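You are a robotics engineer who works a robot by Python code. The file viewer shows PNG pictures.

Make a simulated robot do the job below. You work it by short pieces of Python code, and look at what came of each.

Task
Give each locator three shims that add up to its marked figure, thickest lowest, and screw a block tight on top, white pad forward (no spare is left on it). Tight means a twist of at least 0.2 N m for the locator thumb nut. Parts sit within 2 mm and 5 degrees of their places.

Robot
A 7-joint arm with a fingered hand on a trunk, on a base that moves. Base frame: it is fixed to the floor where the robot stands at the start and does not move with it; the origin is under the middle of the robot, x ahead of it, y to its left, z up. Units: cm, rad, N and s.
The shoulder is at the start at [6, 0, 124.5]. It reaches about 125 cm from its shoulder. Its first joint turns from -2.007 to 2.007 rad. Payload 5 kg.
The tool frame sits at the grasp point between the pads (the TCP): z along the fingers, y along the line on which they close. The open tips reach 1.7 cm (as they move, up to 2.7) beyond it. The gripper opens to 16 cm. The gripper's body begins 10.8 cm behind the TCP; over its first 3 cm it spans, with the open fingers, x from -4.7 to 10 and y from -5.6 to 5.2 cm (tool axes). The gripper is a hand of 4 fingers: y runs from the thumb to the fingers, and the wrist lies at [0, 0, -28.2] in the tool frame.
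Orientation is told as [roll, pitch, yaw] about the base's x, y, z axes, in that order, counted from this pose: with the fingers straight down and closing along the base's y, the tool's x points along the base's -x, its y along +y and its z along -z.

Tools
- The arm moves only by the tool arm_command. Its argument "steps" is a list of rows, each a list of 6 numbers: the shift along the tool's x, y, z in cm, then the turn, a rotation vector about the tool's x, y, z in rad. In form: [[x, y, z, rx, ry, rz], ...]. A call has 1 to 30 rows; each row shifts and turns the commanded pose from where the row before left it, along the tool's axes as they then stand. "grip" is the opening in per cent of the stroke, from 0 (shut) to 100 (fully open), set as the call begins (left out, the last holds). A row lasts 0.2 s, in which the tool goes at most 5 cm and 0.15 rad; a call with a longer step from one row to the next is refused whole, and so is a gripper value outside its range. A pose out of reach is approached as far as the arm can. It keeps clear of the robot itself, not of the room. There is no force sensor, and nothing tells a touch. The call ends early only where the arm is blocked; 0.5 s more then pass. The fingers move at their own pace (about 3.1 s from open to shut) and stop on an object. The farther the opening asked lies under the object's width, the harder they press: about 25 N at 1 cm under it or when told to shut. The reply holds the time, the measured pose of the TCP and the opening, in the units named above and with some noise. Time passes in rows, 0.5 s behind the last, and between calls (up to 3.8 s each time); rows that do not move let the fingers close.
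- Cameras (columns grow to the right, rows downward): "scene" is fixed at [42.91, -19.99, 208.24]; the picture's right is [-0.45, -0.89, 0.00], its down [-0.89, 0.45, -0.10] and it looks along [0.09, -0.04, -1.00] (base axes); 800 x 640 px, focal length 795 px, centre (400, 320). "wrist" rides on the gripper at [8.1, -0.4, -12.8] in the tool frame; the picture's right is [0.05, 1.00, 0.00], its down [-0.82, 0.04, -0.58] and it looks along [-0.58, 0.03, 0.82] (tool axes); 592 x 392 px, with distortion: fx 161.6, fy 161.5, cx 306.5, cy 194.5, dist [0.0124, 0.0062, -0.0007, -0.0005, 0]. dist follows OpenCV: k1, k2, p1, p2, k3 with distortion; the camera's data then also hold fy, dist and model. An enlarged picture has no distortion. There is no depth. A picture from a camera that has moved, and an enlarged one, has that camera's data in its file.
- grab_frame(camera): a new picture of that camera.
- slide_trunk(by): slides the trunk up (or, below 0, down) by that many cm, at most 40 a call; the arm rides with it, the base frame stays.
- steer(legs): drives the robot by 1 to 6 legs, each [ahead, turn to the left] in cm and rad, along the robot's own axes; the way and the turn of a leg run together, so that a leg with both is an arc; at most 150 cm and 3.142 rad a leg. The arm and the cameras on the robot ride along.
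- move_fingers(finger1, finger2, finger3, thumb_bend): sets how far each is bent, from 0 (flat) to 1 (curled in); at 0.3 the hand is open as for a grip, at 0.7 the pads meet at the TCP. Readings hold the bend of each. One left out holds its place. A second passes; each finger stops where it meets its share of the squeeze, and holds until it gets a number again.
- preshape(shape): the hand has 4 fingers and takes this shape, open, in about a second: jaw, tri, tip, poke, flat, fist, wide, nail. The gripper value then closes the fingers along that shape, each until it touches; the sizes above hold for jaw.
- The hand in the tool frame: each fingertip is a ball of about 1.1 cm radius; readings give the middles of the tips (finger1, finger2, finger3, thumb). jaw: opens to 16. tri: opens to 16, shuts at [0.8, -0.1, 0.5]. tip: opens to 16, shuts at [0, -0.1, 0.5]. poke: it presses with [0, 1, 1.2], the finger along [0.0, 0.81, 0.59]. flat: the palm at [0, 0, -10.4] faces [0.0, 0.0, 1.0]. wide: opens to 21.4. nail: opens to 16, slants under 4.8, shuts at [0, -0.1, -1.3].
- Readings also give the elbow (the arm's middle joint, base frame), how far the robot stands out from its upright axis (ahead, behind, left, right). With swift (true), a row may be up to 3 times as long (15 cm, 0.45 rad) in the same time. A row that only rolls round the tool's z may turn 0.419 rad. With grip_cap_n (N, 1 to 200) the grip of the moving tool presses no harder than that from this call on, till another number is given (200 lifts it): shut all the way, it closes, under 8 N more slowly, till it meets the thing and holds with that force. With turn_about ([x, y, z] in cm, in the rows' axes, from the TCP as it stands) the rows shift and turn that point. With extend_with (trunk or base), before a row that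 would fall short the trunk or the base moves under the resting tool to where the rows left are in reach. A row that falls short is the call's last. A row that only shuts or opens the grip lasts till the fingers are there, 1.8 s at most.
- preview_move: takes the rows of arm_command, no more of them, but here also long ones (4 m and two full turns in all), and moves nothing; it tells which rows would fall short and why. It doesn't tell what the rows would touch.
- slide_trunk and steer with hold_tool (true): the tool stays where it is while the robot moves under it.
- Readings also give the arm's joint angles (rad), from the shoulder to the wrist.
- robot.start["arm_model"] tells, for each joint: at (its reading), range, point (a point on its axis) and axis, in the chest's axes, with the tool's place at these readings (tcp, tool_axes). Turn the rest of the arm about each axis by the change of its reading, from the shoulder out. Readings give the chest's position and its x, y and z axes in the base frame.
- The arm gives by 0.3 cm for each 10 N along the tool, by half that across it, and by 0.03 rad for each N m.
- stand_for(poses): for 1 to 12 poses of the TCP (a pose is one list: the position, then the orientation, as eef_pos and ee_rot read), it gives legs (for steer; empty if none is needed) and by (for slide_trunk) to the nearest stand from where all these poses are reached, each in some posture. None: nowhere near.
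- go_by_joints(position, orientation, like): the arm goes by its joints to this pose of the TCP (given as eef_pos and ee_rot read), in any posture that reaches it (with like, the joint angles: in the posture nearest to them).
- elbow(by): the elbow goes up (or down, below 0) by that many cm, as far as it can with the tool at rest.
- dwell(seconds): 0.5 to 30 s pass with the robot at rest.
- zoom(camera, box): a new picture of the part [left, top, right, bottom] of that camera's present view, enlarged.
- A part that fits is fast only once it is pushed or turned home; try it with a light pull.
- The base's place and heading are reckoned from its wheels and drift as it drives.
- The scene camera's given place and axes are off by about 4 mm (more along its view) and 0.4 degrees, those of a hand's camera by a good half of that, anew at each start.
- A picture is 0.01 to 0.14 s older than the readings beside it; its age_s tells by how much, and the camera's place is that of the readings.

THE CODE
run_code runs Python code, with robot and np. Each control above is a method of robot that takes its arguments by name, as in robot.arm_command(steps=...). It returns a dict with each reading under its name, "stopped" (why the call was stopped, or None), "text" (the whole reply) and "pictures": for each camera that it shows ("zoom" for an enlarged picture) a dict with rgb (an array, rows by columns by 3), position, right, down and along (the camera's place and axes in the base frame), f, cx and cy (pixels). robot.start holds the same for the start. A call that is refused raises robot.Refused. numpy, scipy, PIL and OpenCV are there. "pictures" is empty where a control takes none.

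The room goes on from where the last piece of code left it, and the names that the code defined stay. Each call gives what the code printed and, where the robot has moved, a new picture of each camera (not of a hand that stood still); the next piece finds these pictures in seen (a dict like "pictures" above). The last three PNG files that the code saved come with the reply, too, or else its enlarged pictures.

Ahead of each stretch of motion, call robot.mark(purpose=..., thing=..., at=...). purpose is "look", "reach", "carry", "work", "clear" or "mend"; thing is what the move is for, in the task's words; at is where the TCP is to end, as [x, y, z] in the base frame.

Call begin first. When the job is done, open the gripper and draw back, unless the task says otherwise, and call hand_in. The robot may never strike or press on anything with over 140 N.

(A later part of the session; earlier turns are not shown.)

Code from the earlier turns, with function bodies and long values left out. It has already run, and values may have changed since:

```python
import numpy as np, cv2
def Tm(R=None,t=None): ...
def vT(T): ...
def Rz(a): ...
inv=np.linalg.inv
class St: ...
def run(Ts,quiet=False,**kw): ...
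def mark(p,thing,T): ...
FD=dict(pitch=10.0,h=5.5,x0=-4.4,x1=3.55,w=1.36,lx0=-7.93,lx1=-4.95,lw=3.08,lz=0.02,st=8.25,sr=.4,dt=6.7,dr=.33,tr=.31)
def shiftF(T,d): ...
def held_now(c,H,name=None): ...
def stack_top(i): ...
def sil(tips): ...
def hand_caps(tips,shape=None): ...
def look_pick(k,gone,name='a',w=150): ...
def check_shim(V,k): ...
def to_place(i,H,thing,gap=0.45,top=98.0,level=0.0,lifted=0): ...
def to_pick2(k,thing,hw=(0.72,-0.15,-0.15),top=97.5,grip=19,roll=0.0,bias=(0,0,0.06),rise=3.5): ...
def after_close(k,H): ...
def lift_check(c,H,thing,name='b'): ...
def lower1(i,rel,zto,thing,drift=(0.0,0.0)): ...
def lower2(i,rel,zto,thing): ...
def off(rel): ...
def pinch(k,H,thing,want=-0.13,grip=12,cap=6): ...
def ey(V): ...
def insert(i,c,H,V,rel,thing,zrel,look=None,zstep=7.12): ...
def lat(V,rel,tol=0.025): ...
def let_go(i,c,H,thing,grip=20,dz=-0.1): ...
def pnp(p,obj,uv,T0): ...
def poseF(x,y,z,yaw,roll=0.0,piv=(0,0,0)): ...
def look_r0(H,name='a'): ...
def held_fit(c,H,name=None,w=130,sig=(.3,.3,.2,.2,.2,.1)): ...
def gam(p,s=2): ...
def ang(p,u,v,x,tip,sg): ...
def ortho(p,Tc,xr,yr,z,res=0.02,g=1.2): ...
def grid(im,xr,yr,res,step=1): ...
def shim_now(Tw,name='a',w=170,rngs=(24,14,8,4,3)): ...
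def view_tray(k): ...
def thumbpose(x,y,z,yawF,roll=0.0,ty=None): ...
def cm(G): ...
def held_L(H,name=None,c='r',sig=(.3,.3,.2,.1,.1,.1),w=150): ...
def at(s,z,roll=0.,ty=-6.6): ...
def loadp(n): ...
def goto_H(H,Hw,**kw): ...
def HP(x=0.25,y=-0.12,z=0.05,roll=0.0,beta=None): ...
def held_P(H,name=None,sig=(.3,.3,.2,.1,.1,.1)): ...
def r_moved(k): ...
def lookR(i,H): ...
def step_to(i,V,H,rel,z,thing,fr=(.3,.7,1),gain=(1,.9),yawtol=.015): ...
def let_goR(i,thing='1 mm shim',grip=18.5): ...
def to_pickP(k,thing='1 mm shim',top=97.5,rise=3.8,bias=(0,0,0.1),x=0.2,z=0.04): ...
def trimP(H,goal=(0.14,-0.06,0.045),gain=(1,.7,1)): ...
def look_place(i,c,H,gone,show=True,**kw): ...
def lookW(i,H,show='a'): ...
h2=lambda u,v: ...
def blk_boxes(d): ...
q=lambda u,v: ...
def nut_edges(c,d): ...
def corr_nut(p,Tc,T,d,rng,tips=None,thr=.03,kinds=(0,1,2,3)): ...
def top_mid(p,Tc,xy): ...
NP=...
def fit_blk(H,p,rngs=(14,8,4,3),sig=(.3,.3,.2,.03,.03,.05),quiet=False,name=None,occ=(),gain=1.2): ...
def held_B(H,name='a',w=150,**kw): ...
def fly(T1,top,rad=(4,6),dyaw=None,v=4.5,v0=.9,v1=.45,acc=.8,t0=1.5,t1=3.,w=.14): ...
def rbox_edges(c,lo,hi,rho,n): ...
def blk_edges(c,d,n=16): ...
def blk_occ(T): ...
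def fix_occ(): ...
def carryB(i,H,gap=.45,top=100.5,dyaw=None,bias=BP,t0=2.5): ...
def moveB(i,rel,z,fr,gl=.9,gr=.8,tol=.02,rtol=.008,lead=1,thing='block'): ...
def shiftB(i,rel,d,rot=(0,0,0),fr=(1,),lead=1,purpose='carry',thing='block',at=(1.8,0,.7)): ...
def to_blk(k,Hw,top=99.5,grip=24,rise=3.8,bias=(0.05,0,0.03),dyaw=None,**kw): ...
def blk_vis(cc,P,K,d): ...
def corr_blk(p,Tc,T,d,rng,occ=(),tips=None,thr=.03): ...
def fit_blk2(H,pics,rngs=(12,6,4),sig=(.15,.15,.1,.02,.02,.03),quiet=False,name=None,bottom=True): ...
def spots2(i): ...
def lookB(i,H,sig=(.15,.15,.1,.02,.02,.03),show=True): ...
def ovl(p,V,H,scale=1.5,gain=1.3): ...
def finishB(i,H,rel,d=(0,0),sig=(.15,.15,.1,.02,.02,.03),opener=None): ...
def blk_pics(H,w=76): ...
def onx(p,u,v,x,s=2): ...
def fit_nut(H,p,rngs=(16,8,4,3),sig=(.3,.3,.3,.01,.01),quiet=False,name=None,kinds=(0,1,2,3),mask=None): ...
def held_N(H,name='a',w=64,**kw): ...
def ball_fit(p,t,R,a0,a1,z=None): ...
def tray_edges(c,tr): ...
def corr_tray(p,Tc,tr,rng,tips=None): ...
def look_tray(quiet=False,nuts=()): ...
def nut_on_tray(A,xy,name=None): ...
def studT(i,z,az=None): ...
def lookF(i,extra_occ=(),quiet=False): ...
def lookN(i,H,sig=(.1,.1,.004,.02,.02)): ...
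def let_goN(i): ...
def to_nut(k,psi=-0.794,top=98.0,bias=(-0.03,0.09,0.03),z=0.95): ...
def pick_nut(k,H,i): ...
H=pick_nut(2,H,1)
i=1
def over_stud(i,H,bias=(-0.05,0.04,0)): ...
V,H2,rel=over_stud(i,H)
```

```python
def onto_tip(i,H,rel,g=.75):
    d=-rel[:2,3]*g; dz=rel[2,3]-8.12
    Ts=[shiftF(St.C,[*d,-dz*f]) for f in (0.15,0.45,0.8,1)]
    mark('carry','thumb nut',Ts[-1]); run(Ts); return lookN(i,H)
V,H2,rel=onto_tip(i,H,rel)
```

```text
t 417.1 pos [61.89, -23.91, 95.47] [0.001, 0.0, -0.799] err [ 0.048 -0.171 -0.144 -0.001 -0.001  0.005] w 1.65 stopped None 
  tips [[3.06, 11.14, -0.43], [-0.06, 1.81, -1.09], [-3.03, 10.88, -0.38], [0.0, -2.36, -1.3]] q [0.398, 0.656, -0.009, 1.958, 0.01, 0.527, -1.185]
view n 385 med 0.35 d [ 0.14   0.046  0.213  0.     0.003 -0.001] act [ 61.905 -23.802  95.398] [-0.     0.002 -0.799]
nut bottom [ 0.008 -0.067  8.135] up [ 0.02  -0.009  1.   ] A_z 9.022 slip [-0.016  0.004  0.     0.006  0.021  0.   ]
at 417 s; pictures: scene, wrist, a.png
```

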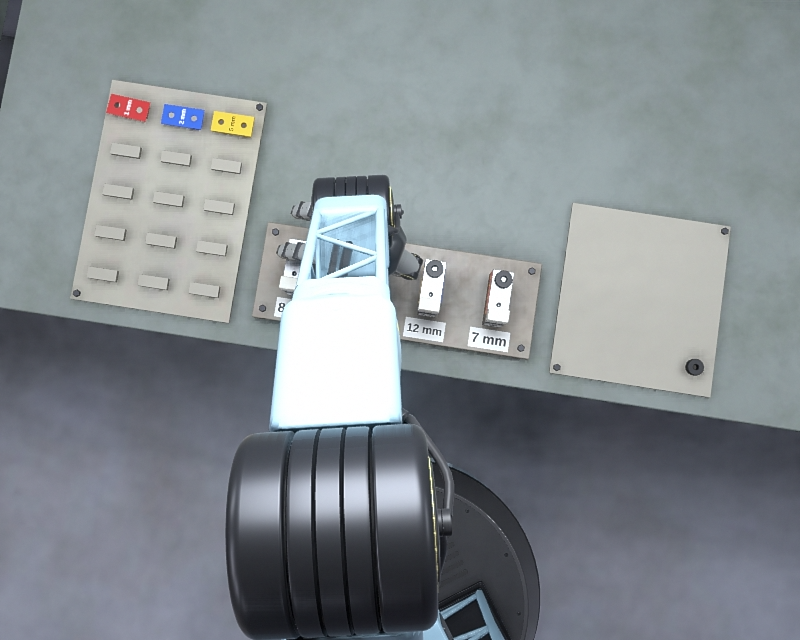

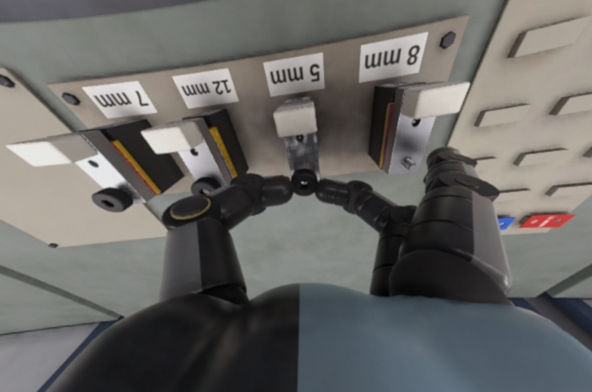

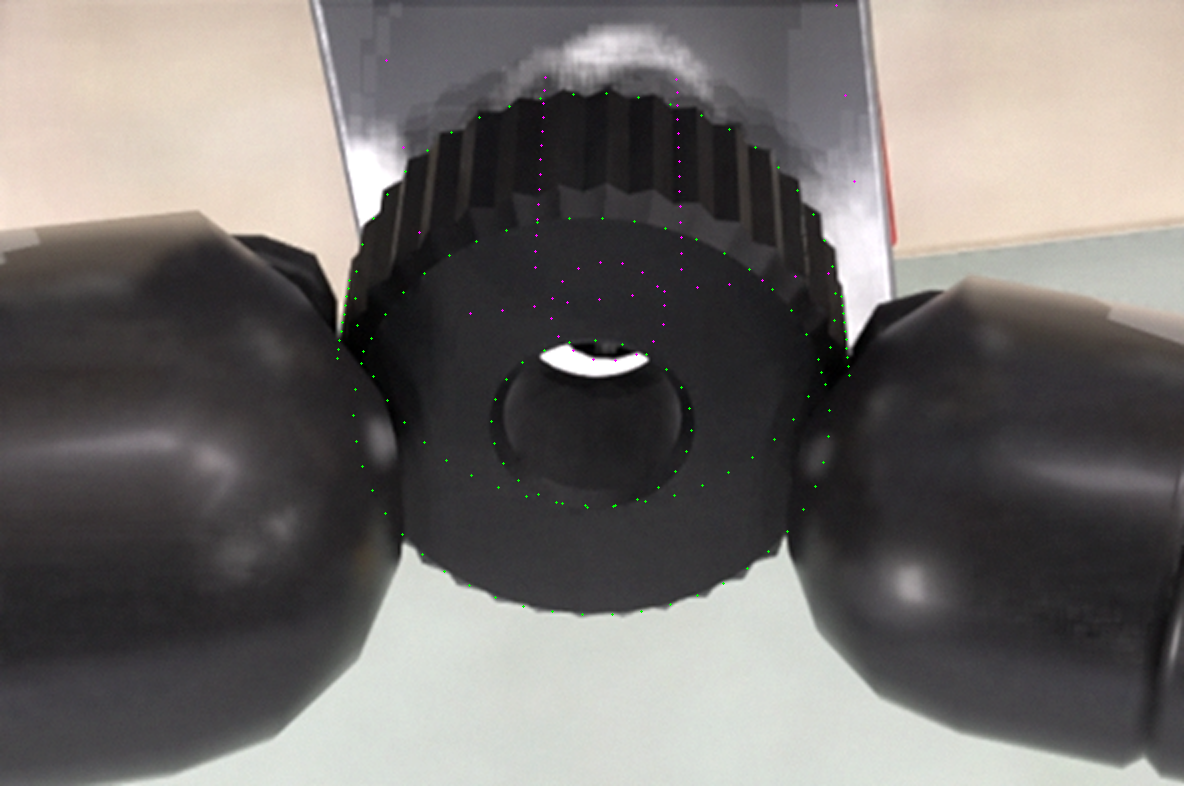

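```python
def down_stud(i,H,rel,g=.7,over=.08):
    dz=rel[2,3]-7.47+over; d=-rel[:2,3]*g
    Ts=[shiftF(St.C,[*d,-dz*f]) for f in (0.1,0.4,0.7,.9,1)]
    mark('carry','thumb nut',Ts[-1]); run(Ts); return lookN(i,H)
V,H2,rel=down_stud(i,H,rel)
```

```text
t 418.2 pos [61.87, -23.93, 94.88] [0.001, 0.0, -0.799] err [ 0.035 -0.244 -0.3   -0.001 -0.001  0.005] w 1.65 stopped None 
  tips [[3.06, 11.14, -0.43], [0.0, 1.68, -1.19], [-3.03, 10.88, -0.38], [0.0, -2.36, -1.3]] q [0.396, 0.667, -0.009, 1.958, 0.009, 0.517, -1.183]
view n 385 med 0.3 d [ 0.075  0.066 -0.041  0.     0.002  0.   ] act [ 61.954 -23.711  94.836] [-0.001  0.001 -0.799]
nut bottom [-0.052  0.007  7.574] up [-0.001  0.001  1.   ] A_z 8.46 slip [-0.058 -0.032  0.    -0.    -0.002  0.   ]
at 418 s; pictures: scene, wrist, a.png
```

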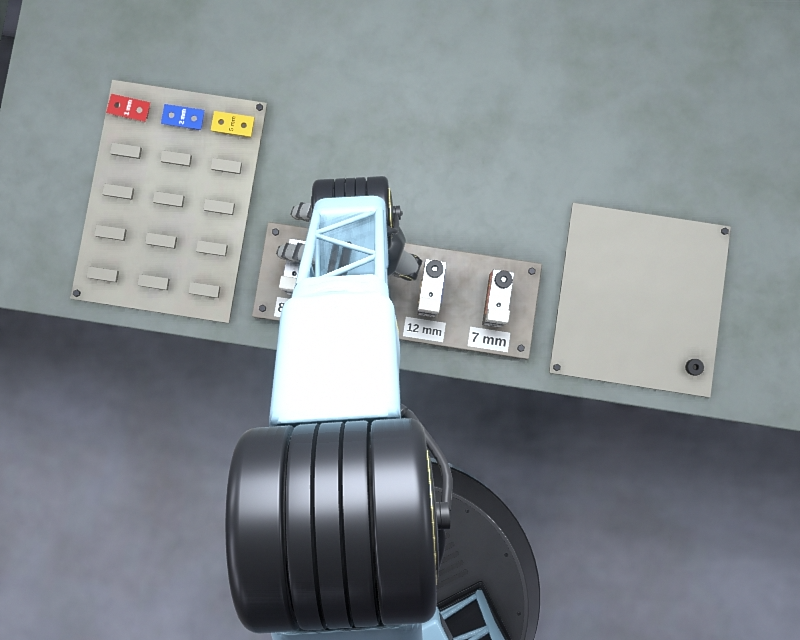

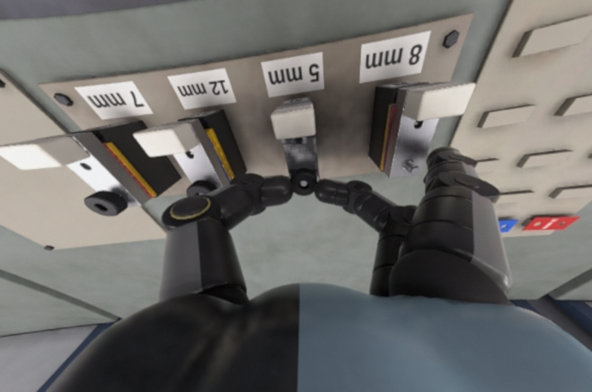

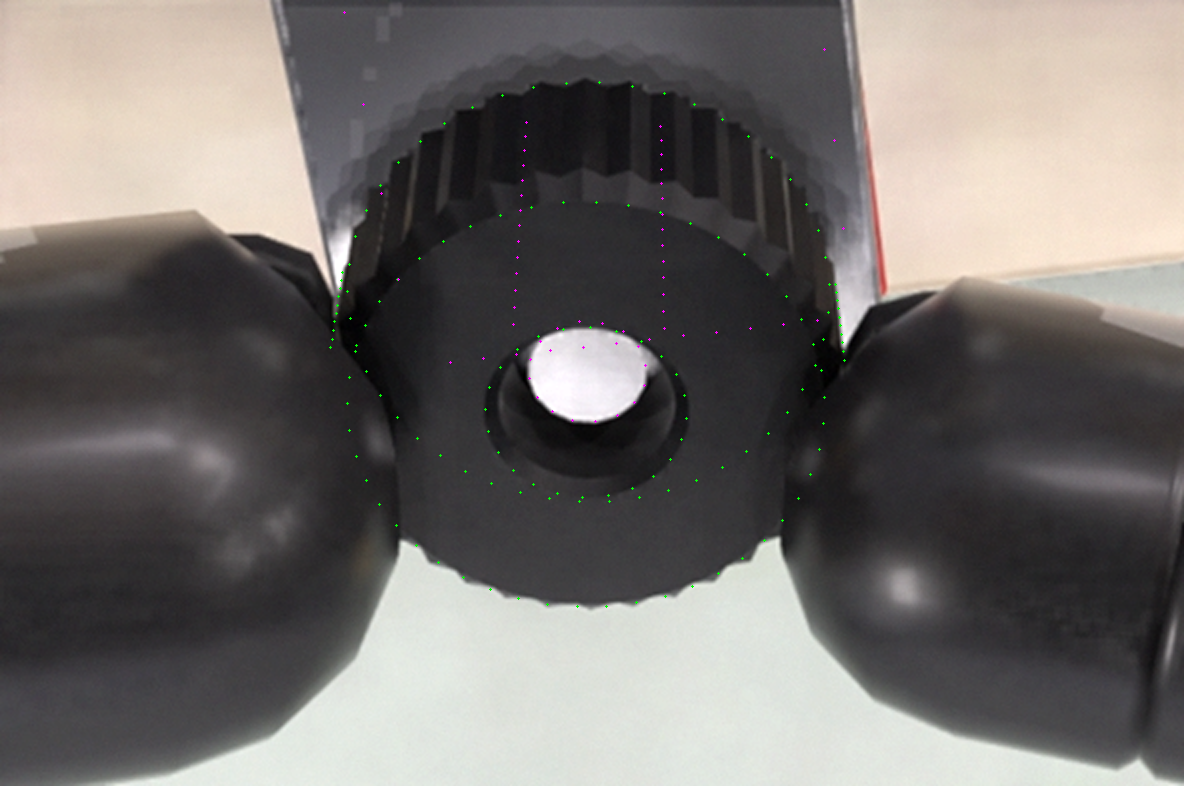

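```python
let_goN(1)
H=to_nut(3,z=0.88,bias=(0.03,0.2,0.03))
```

```text
left at [ 0.02  -0.004  7.471] [-0.012  0.     1.   ]
rows 20
tray view pics 7 n 71 med 0.12 d [-0.013 -0.071  0.028  0.     0.     0.001] act [ 25.782 -61.596  86.144] over tray 0.793
nut in hand [-0.178 -0.128  0.792] moved [ 0.177 -0.133]
at 424 s; pictures: scene, wrist, c.png, a.png
```

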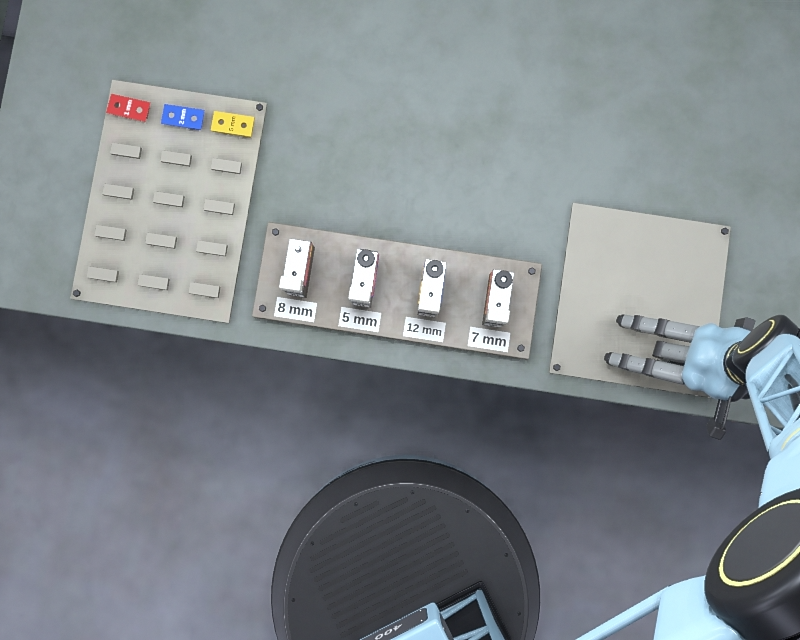

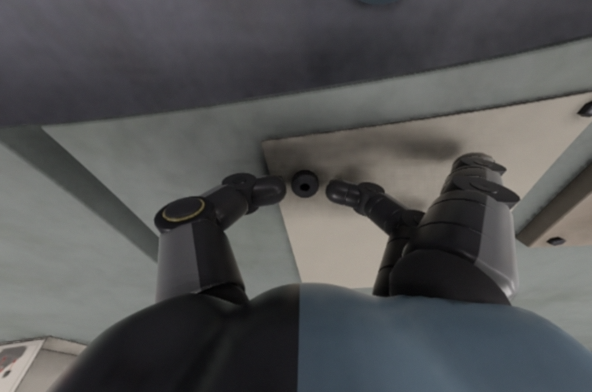

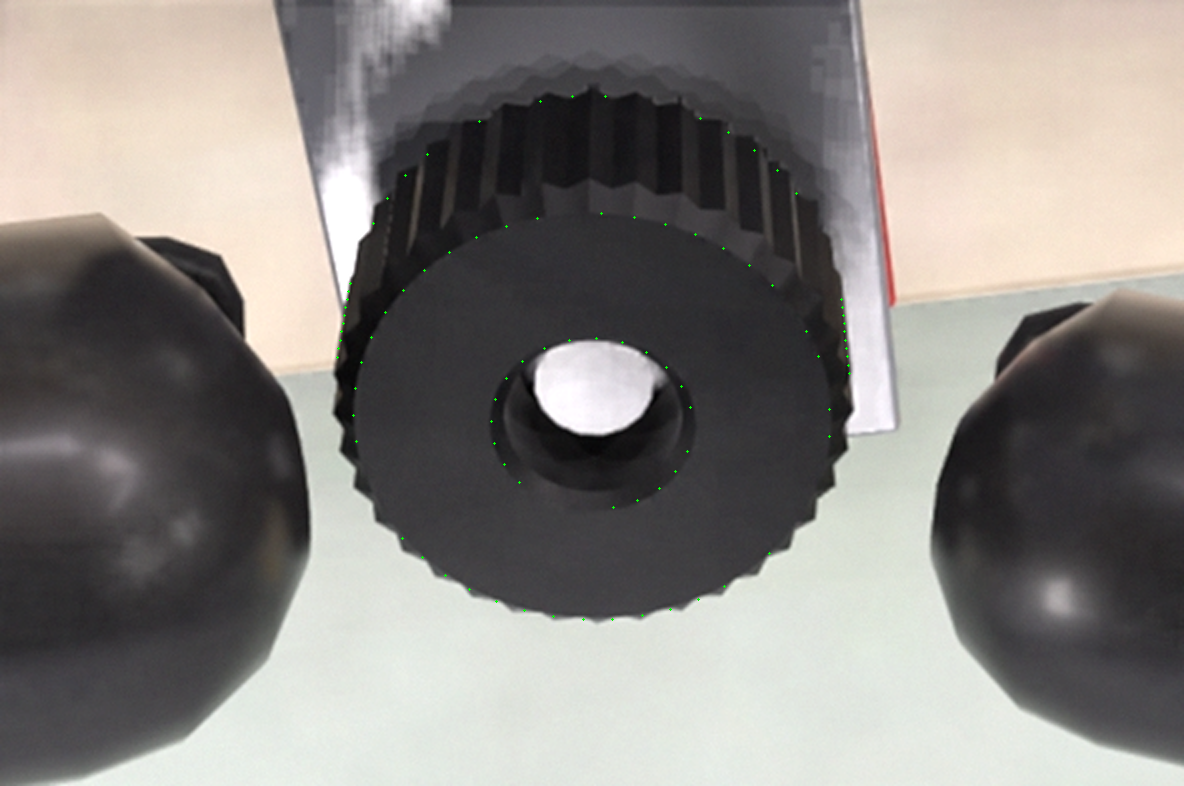

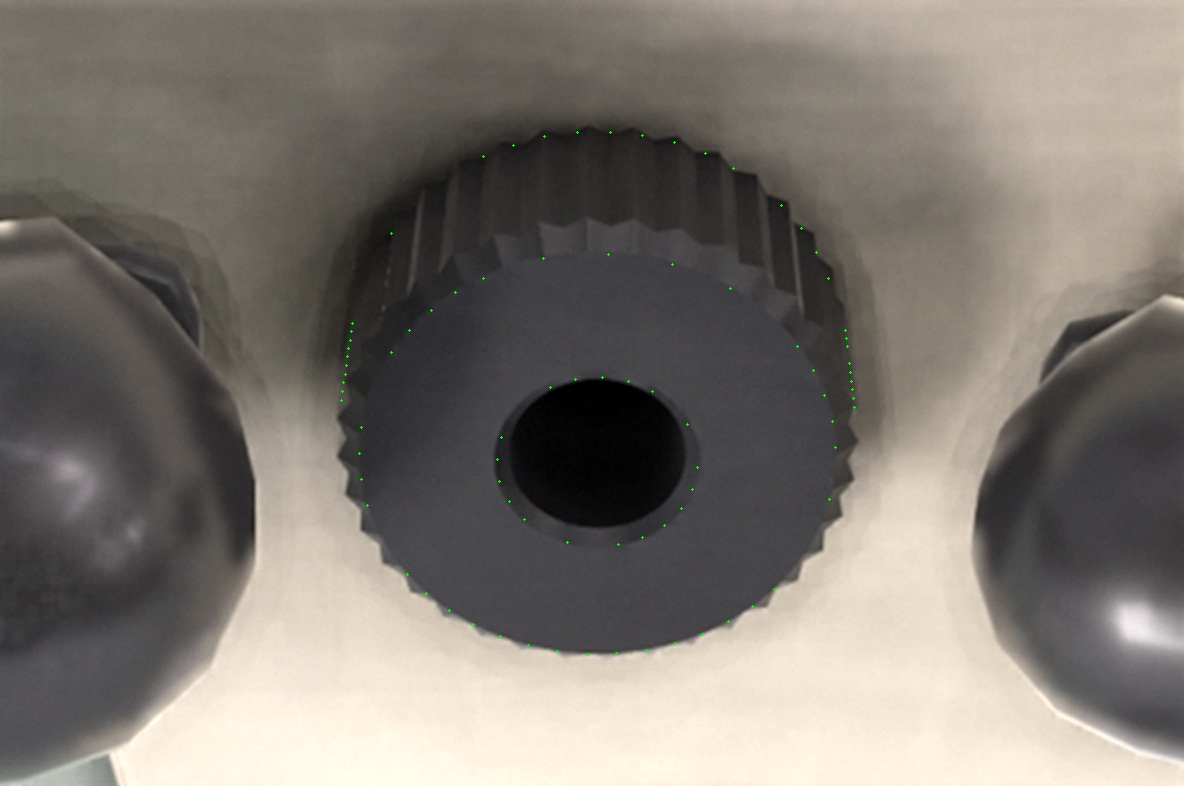

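```python
H=pick_nut(3,H,0)
```

```text
trim [-0.086  0.01  -0.098]
t 425.1 pos [25.54, -61.78, 86.47] [0.001, 0.0, -0.799] err [ 0.135 -0.107 -0.171 -0.001 -0.     0.005] w 1.79 stopped None 
  tips [[2.98, 11.94, -1.02], [-0.05, 1.94, -1.14], [-3.01, 11.89, -1.04], [-0.01, -2.3, -1.34]] q [1.283, 0.853, 0.026, 1.829, -0.045, 0.459, -1.997]
tray view pics 7 n 73 med 0.15 d [0.008 0.045 0.127 0.001 0.001 0.   ] act [ 25.788 -61.624  86.324] over tray 0.973
held [-0.062 -0.148  0.973] moved [ 0.089 -0.092]
at 425 s; pictures: scene, wrist, b.png
```

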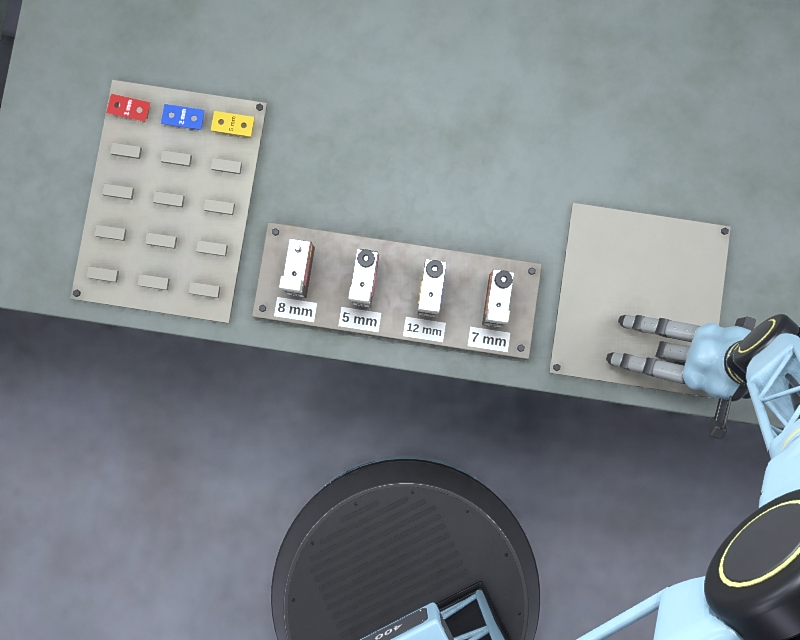

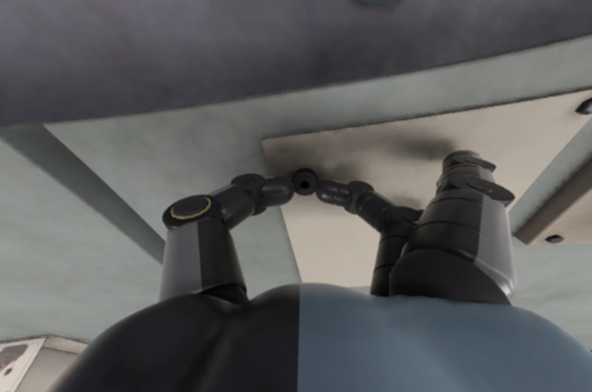

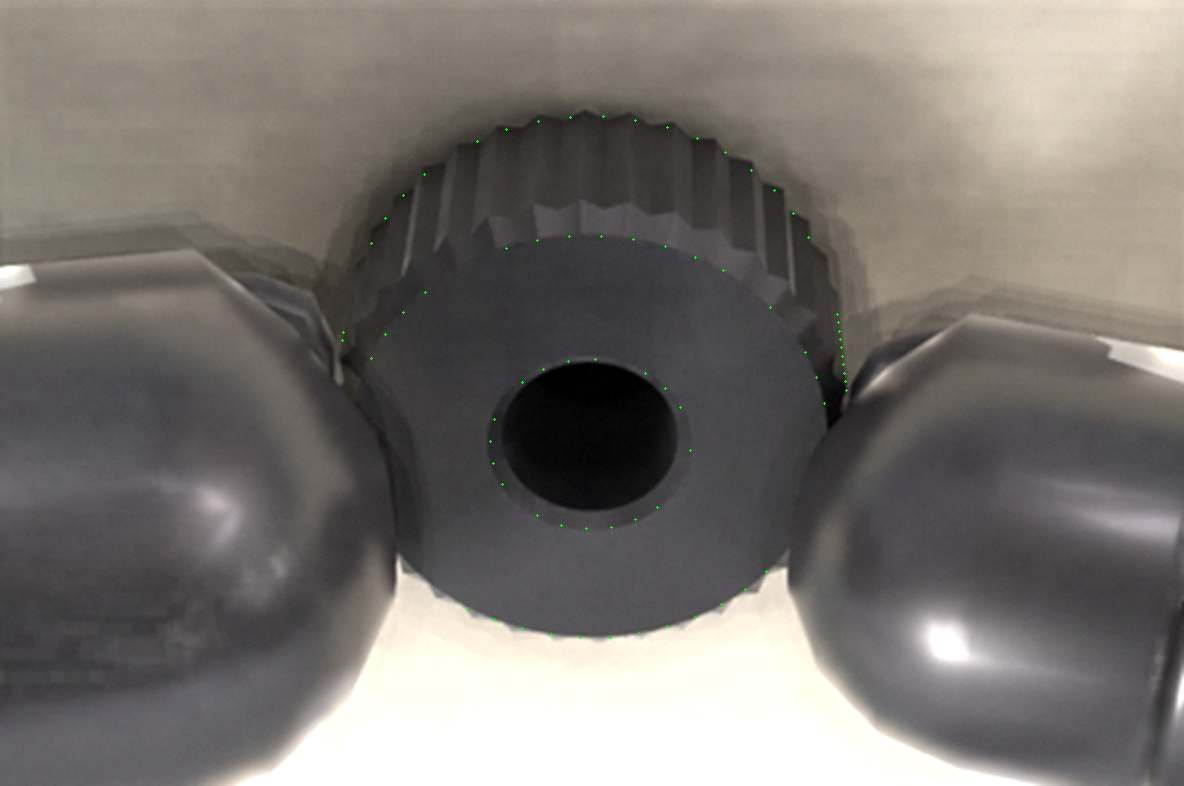

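```python
i=0
G=studT(0,FD['st']+.4)@Tm(Rz(np.radians(-10)))@inv(H)
mark('carry','thumb nut',G)
run([Tm(t=[0,0,z])@St.C for z in (0,0.25,0.55)])
H2=held_N(H,name='a',sig=(.1,.1,.004,.05,.05)); print(vT(inv(H)@H2))
```

```text
t 426.3 pos [25.53, -61.79, 87.06] [0.001, 0.0, -0.799] err [ 0.135 -0.121 -0.211 -0.001 -0.     0.005] w 1.76 stopped None 
  tips [[3.01, 11.0, -0.38], [-0.05, 1.94, -1.14], [-2.99, 11.05, -0.44], [-0.01, -2.3, -1.34]] q [1.271, 0.845, 0.01, 1.829, -0.017, 0.468, -2.021]
nut n 70 med 0.25 bottom [-0.059 -0.129  0.972] top [-0.05  -0.15  -0.228] up [ 0.007 -0.018 -1.   ]
[-0.003  0.019  0.001  0.018 -0.007  0.   ]
at 426 s; pictures: scene, wrist, a.png
```

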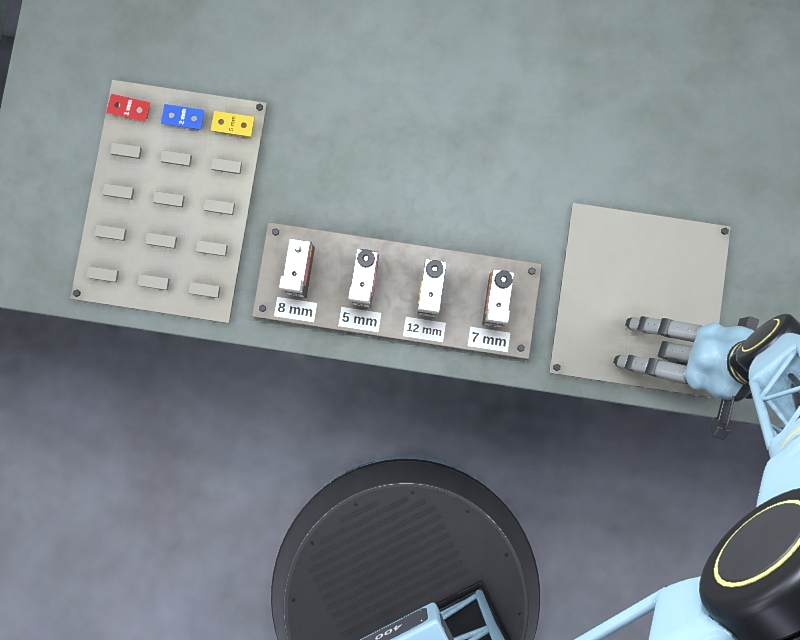

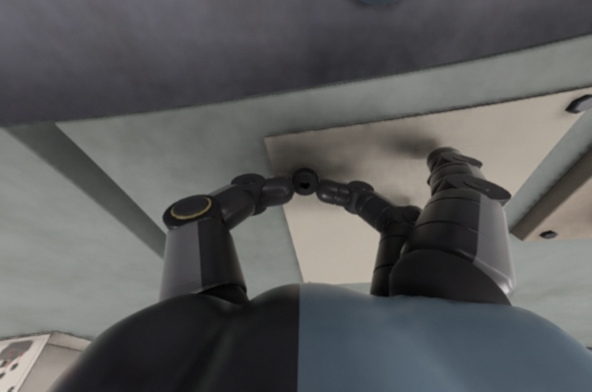

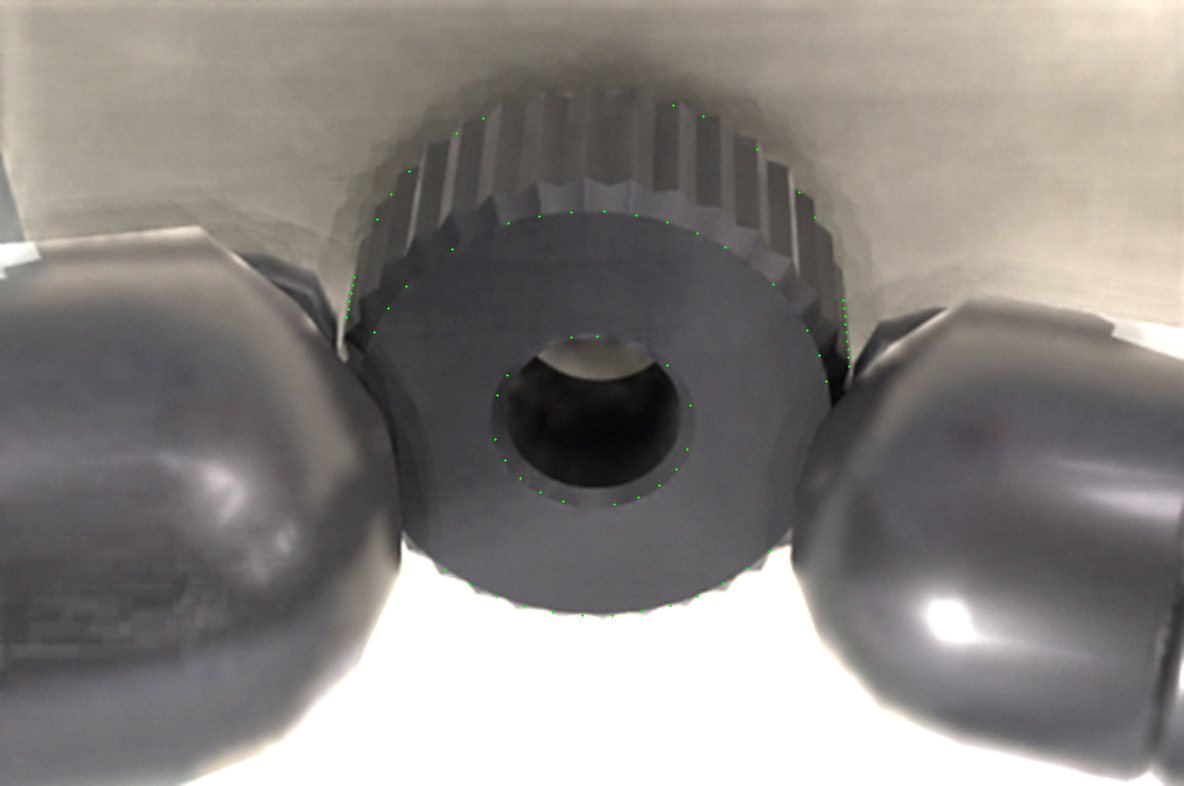

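```python
def over_stud(i,H,bias=(-0.08,0.06,0)):
    G=studT(i,FD['st']+.35)@Tm(Rz(np.radians(-10)))@inv(H); T1=Tm(G[:3,:3],G[:3,3]-np.array(bias))
    Ts=fly(T1,98.3,rad=(7,3),v0=.8,v1=.45,acc=.6,v=3.9,t0=2.5,t1=2.5); mark('carry','thumb nut',T1); print('rows',len(Ts)); run(Ts)
    return lookN(i,H)
V,H2,rel=over_stud(0,H)
```

```text
rows 24
t 431.5 pos [67.64, -15.65, 96.04] [0.001, 0.0, -0.801] err [ 0.134 -0.05  -0.051 -0.001  0.     0.007] w 1.6 stopped None 
  tips [[3.01, 11.0, -0.38], [-0.07, 1.83, -1.1], [-2.99, 11.05, -0.44], [-0.01, -2.3, -1.34]] q [0.248, 0.682, -0.003, 1.88, 0.003, 0.579, -1.025]
view n 263 med 0.28 d [ 0.126 -0.028  0.029  0.001  0.002 -0.   ] act [ 67.696 -15.622  96.047] [ 0.001  0.003 -0.799]
nut bottom [-0.042  0.035  8.698] up [0.004 0.03  1.   ] A_z 9.671 slip [-0.028  0.002  0.    -0.031 -0.004  0.   ]
at 432 s; pictures: scene, wrist, a.png
```

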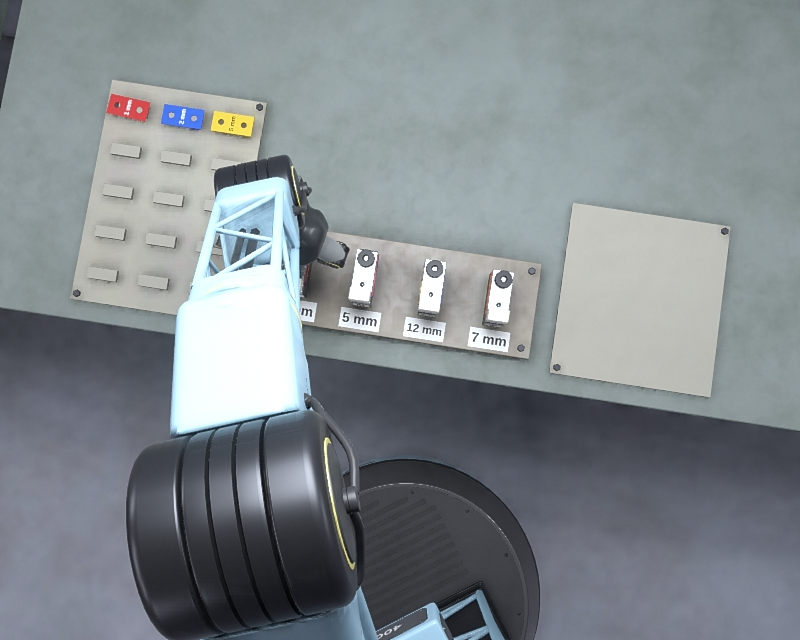

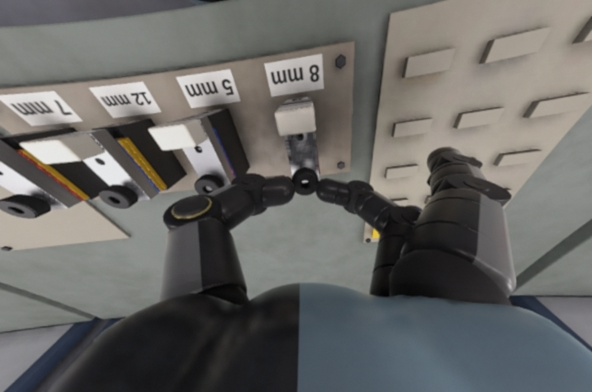

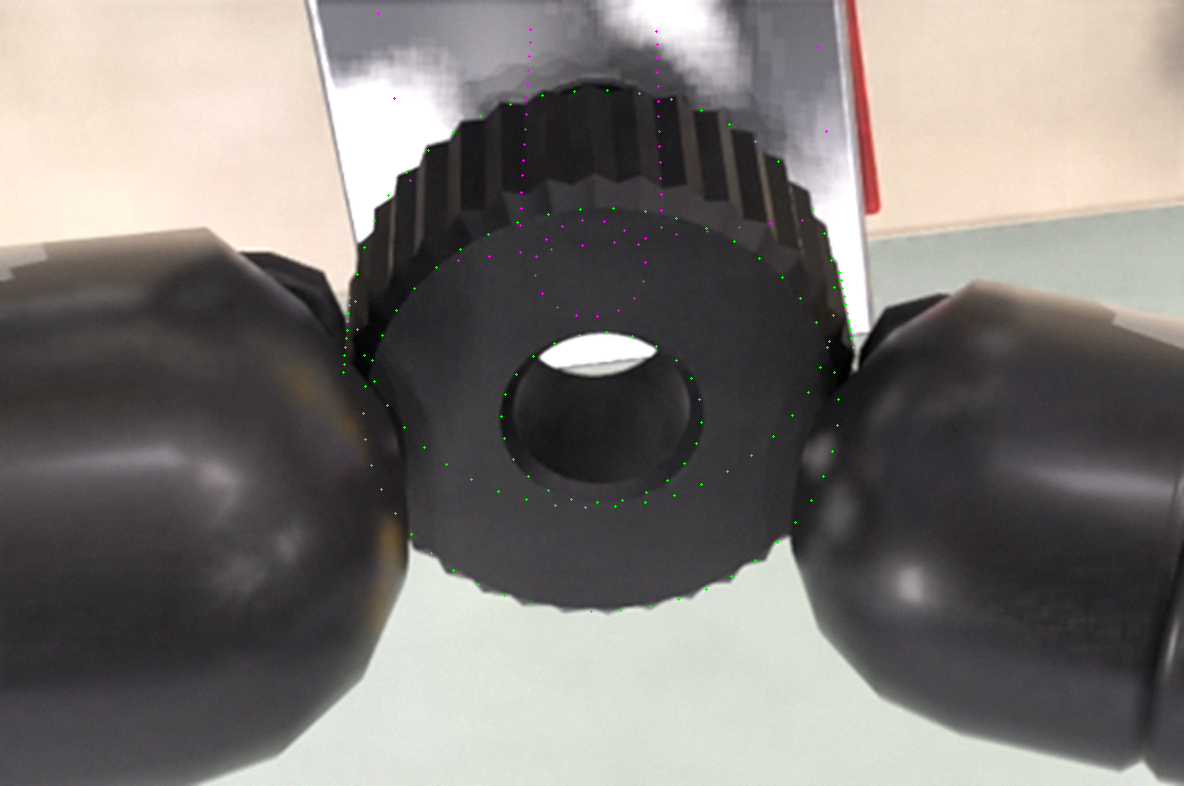

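```python
V,H2,rel=onto_tip(0,H,rel,g=.6)
```

```text
t 432.6 pos [67.71, -15.65, 95.62] [0.001, 0.0, -0.799] err [ 0.114  0.017 -0.209 -0.001  0.     0.005] w 1.6 stopped None 
  tips [[3.01, 11.0, -0.38], [-0.07, 1.83, -1.1], [-2.99, 11.05, -0.44], [-0.01, -2.3, -1.34]] q [0.248, 0.693, -0.003, 1.88, 0.003, 0.569, -1.025]
view n 254 med 0.26 d [ 0.108  0.21   0.056 -0.001  0.003 -0.002] act [ 67.721 -15.613  95.439] [ 0.     0.003 -0.799]
nut bottom [-0.029  0.056  8.091] up [0.004 0.027 1.   ] A_z 9.063 slip [-0.028  0.001  0.    -0.027 -0.004 -0.   ]
at 433 s; pictures: scene, wrist, a.png
```

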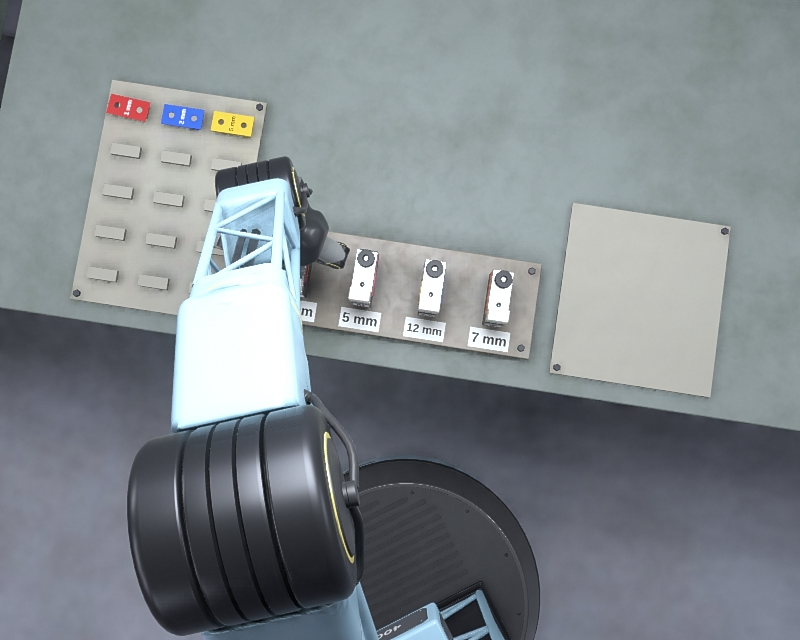

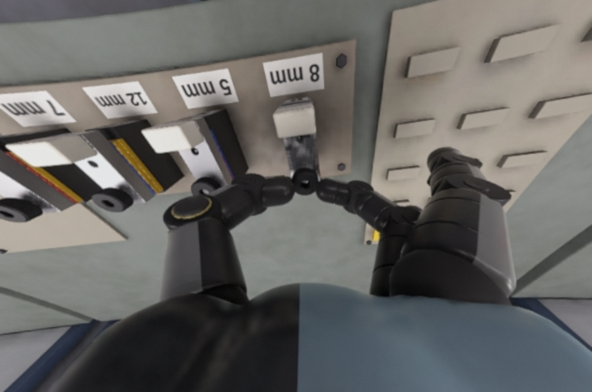

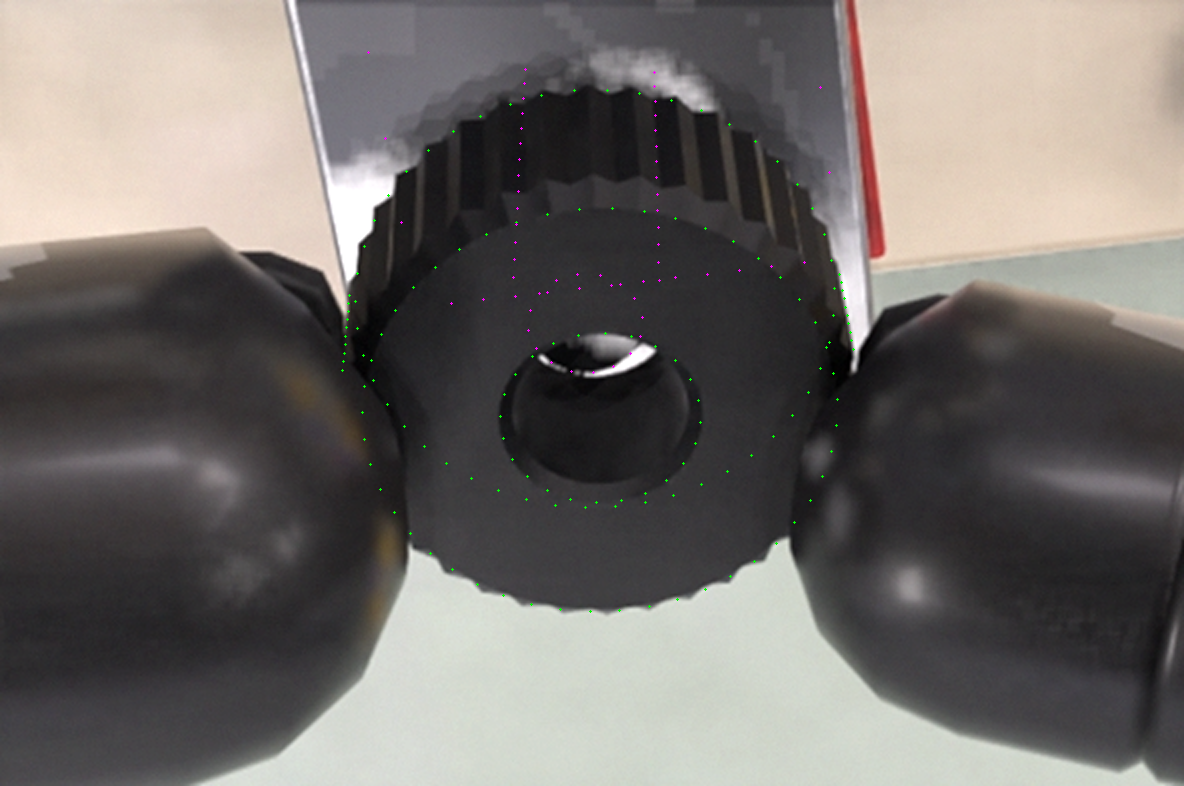

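```python
V,H2,rel=down_stud(0,H,rel,g=.8)
```

```text
t 433.9 pos [67.79, -15.89, 95.07] [0.001, -0.002, -0.799] err [-0.083 -0.054 -0.36  -0.001 -0.002  0.005] w 1.49 stopped None 
  tips [[3.01, 11.0, -0.38], [0.04, 1.64, -1.21], [-2.99, 11.05, -0.44], [-0.01, -2.11, -1.58]] q [0.25, 0.702, -0.002, 1.876, 0.002, 0.562, -1.025]
view n 251 med 0.26 d [ 0.09   0.029  0.11   0.     0.003 -0.   ] act [ 67.866 -15.617  94.95 ] [ 0.002  0.001 -0.798]
nut bottom [-0.062  0.019  7.601] up [ 0.005 -0.011  1.   ] A_z 8.574 slip [-0.16  -0.143 -0.     0.008  0.005  0.   ]
at 434 s; pictures: scene, wrist, a.png
```

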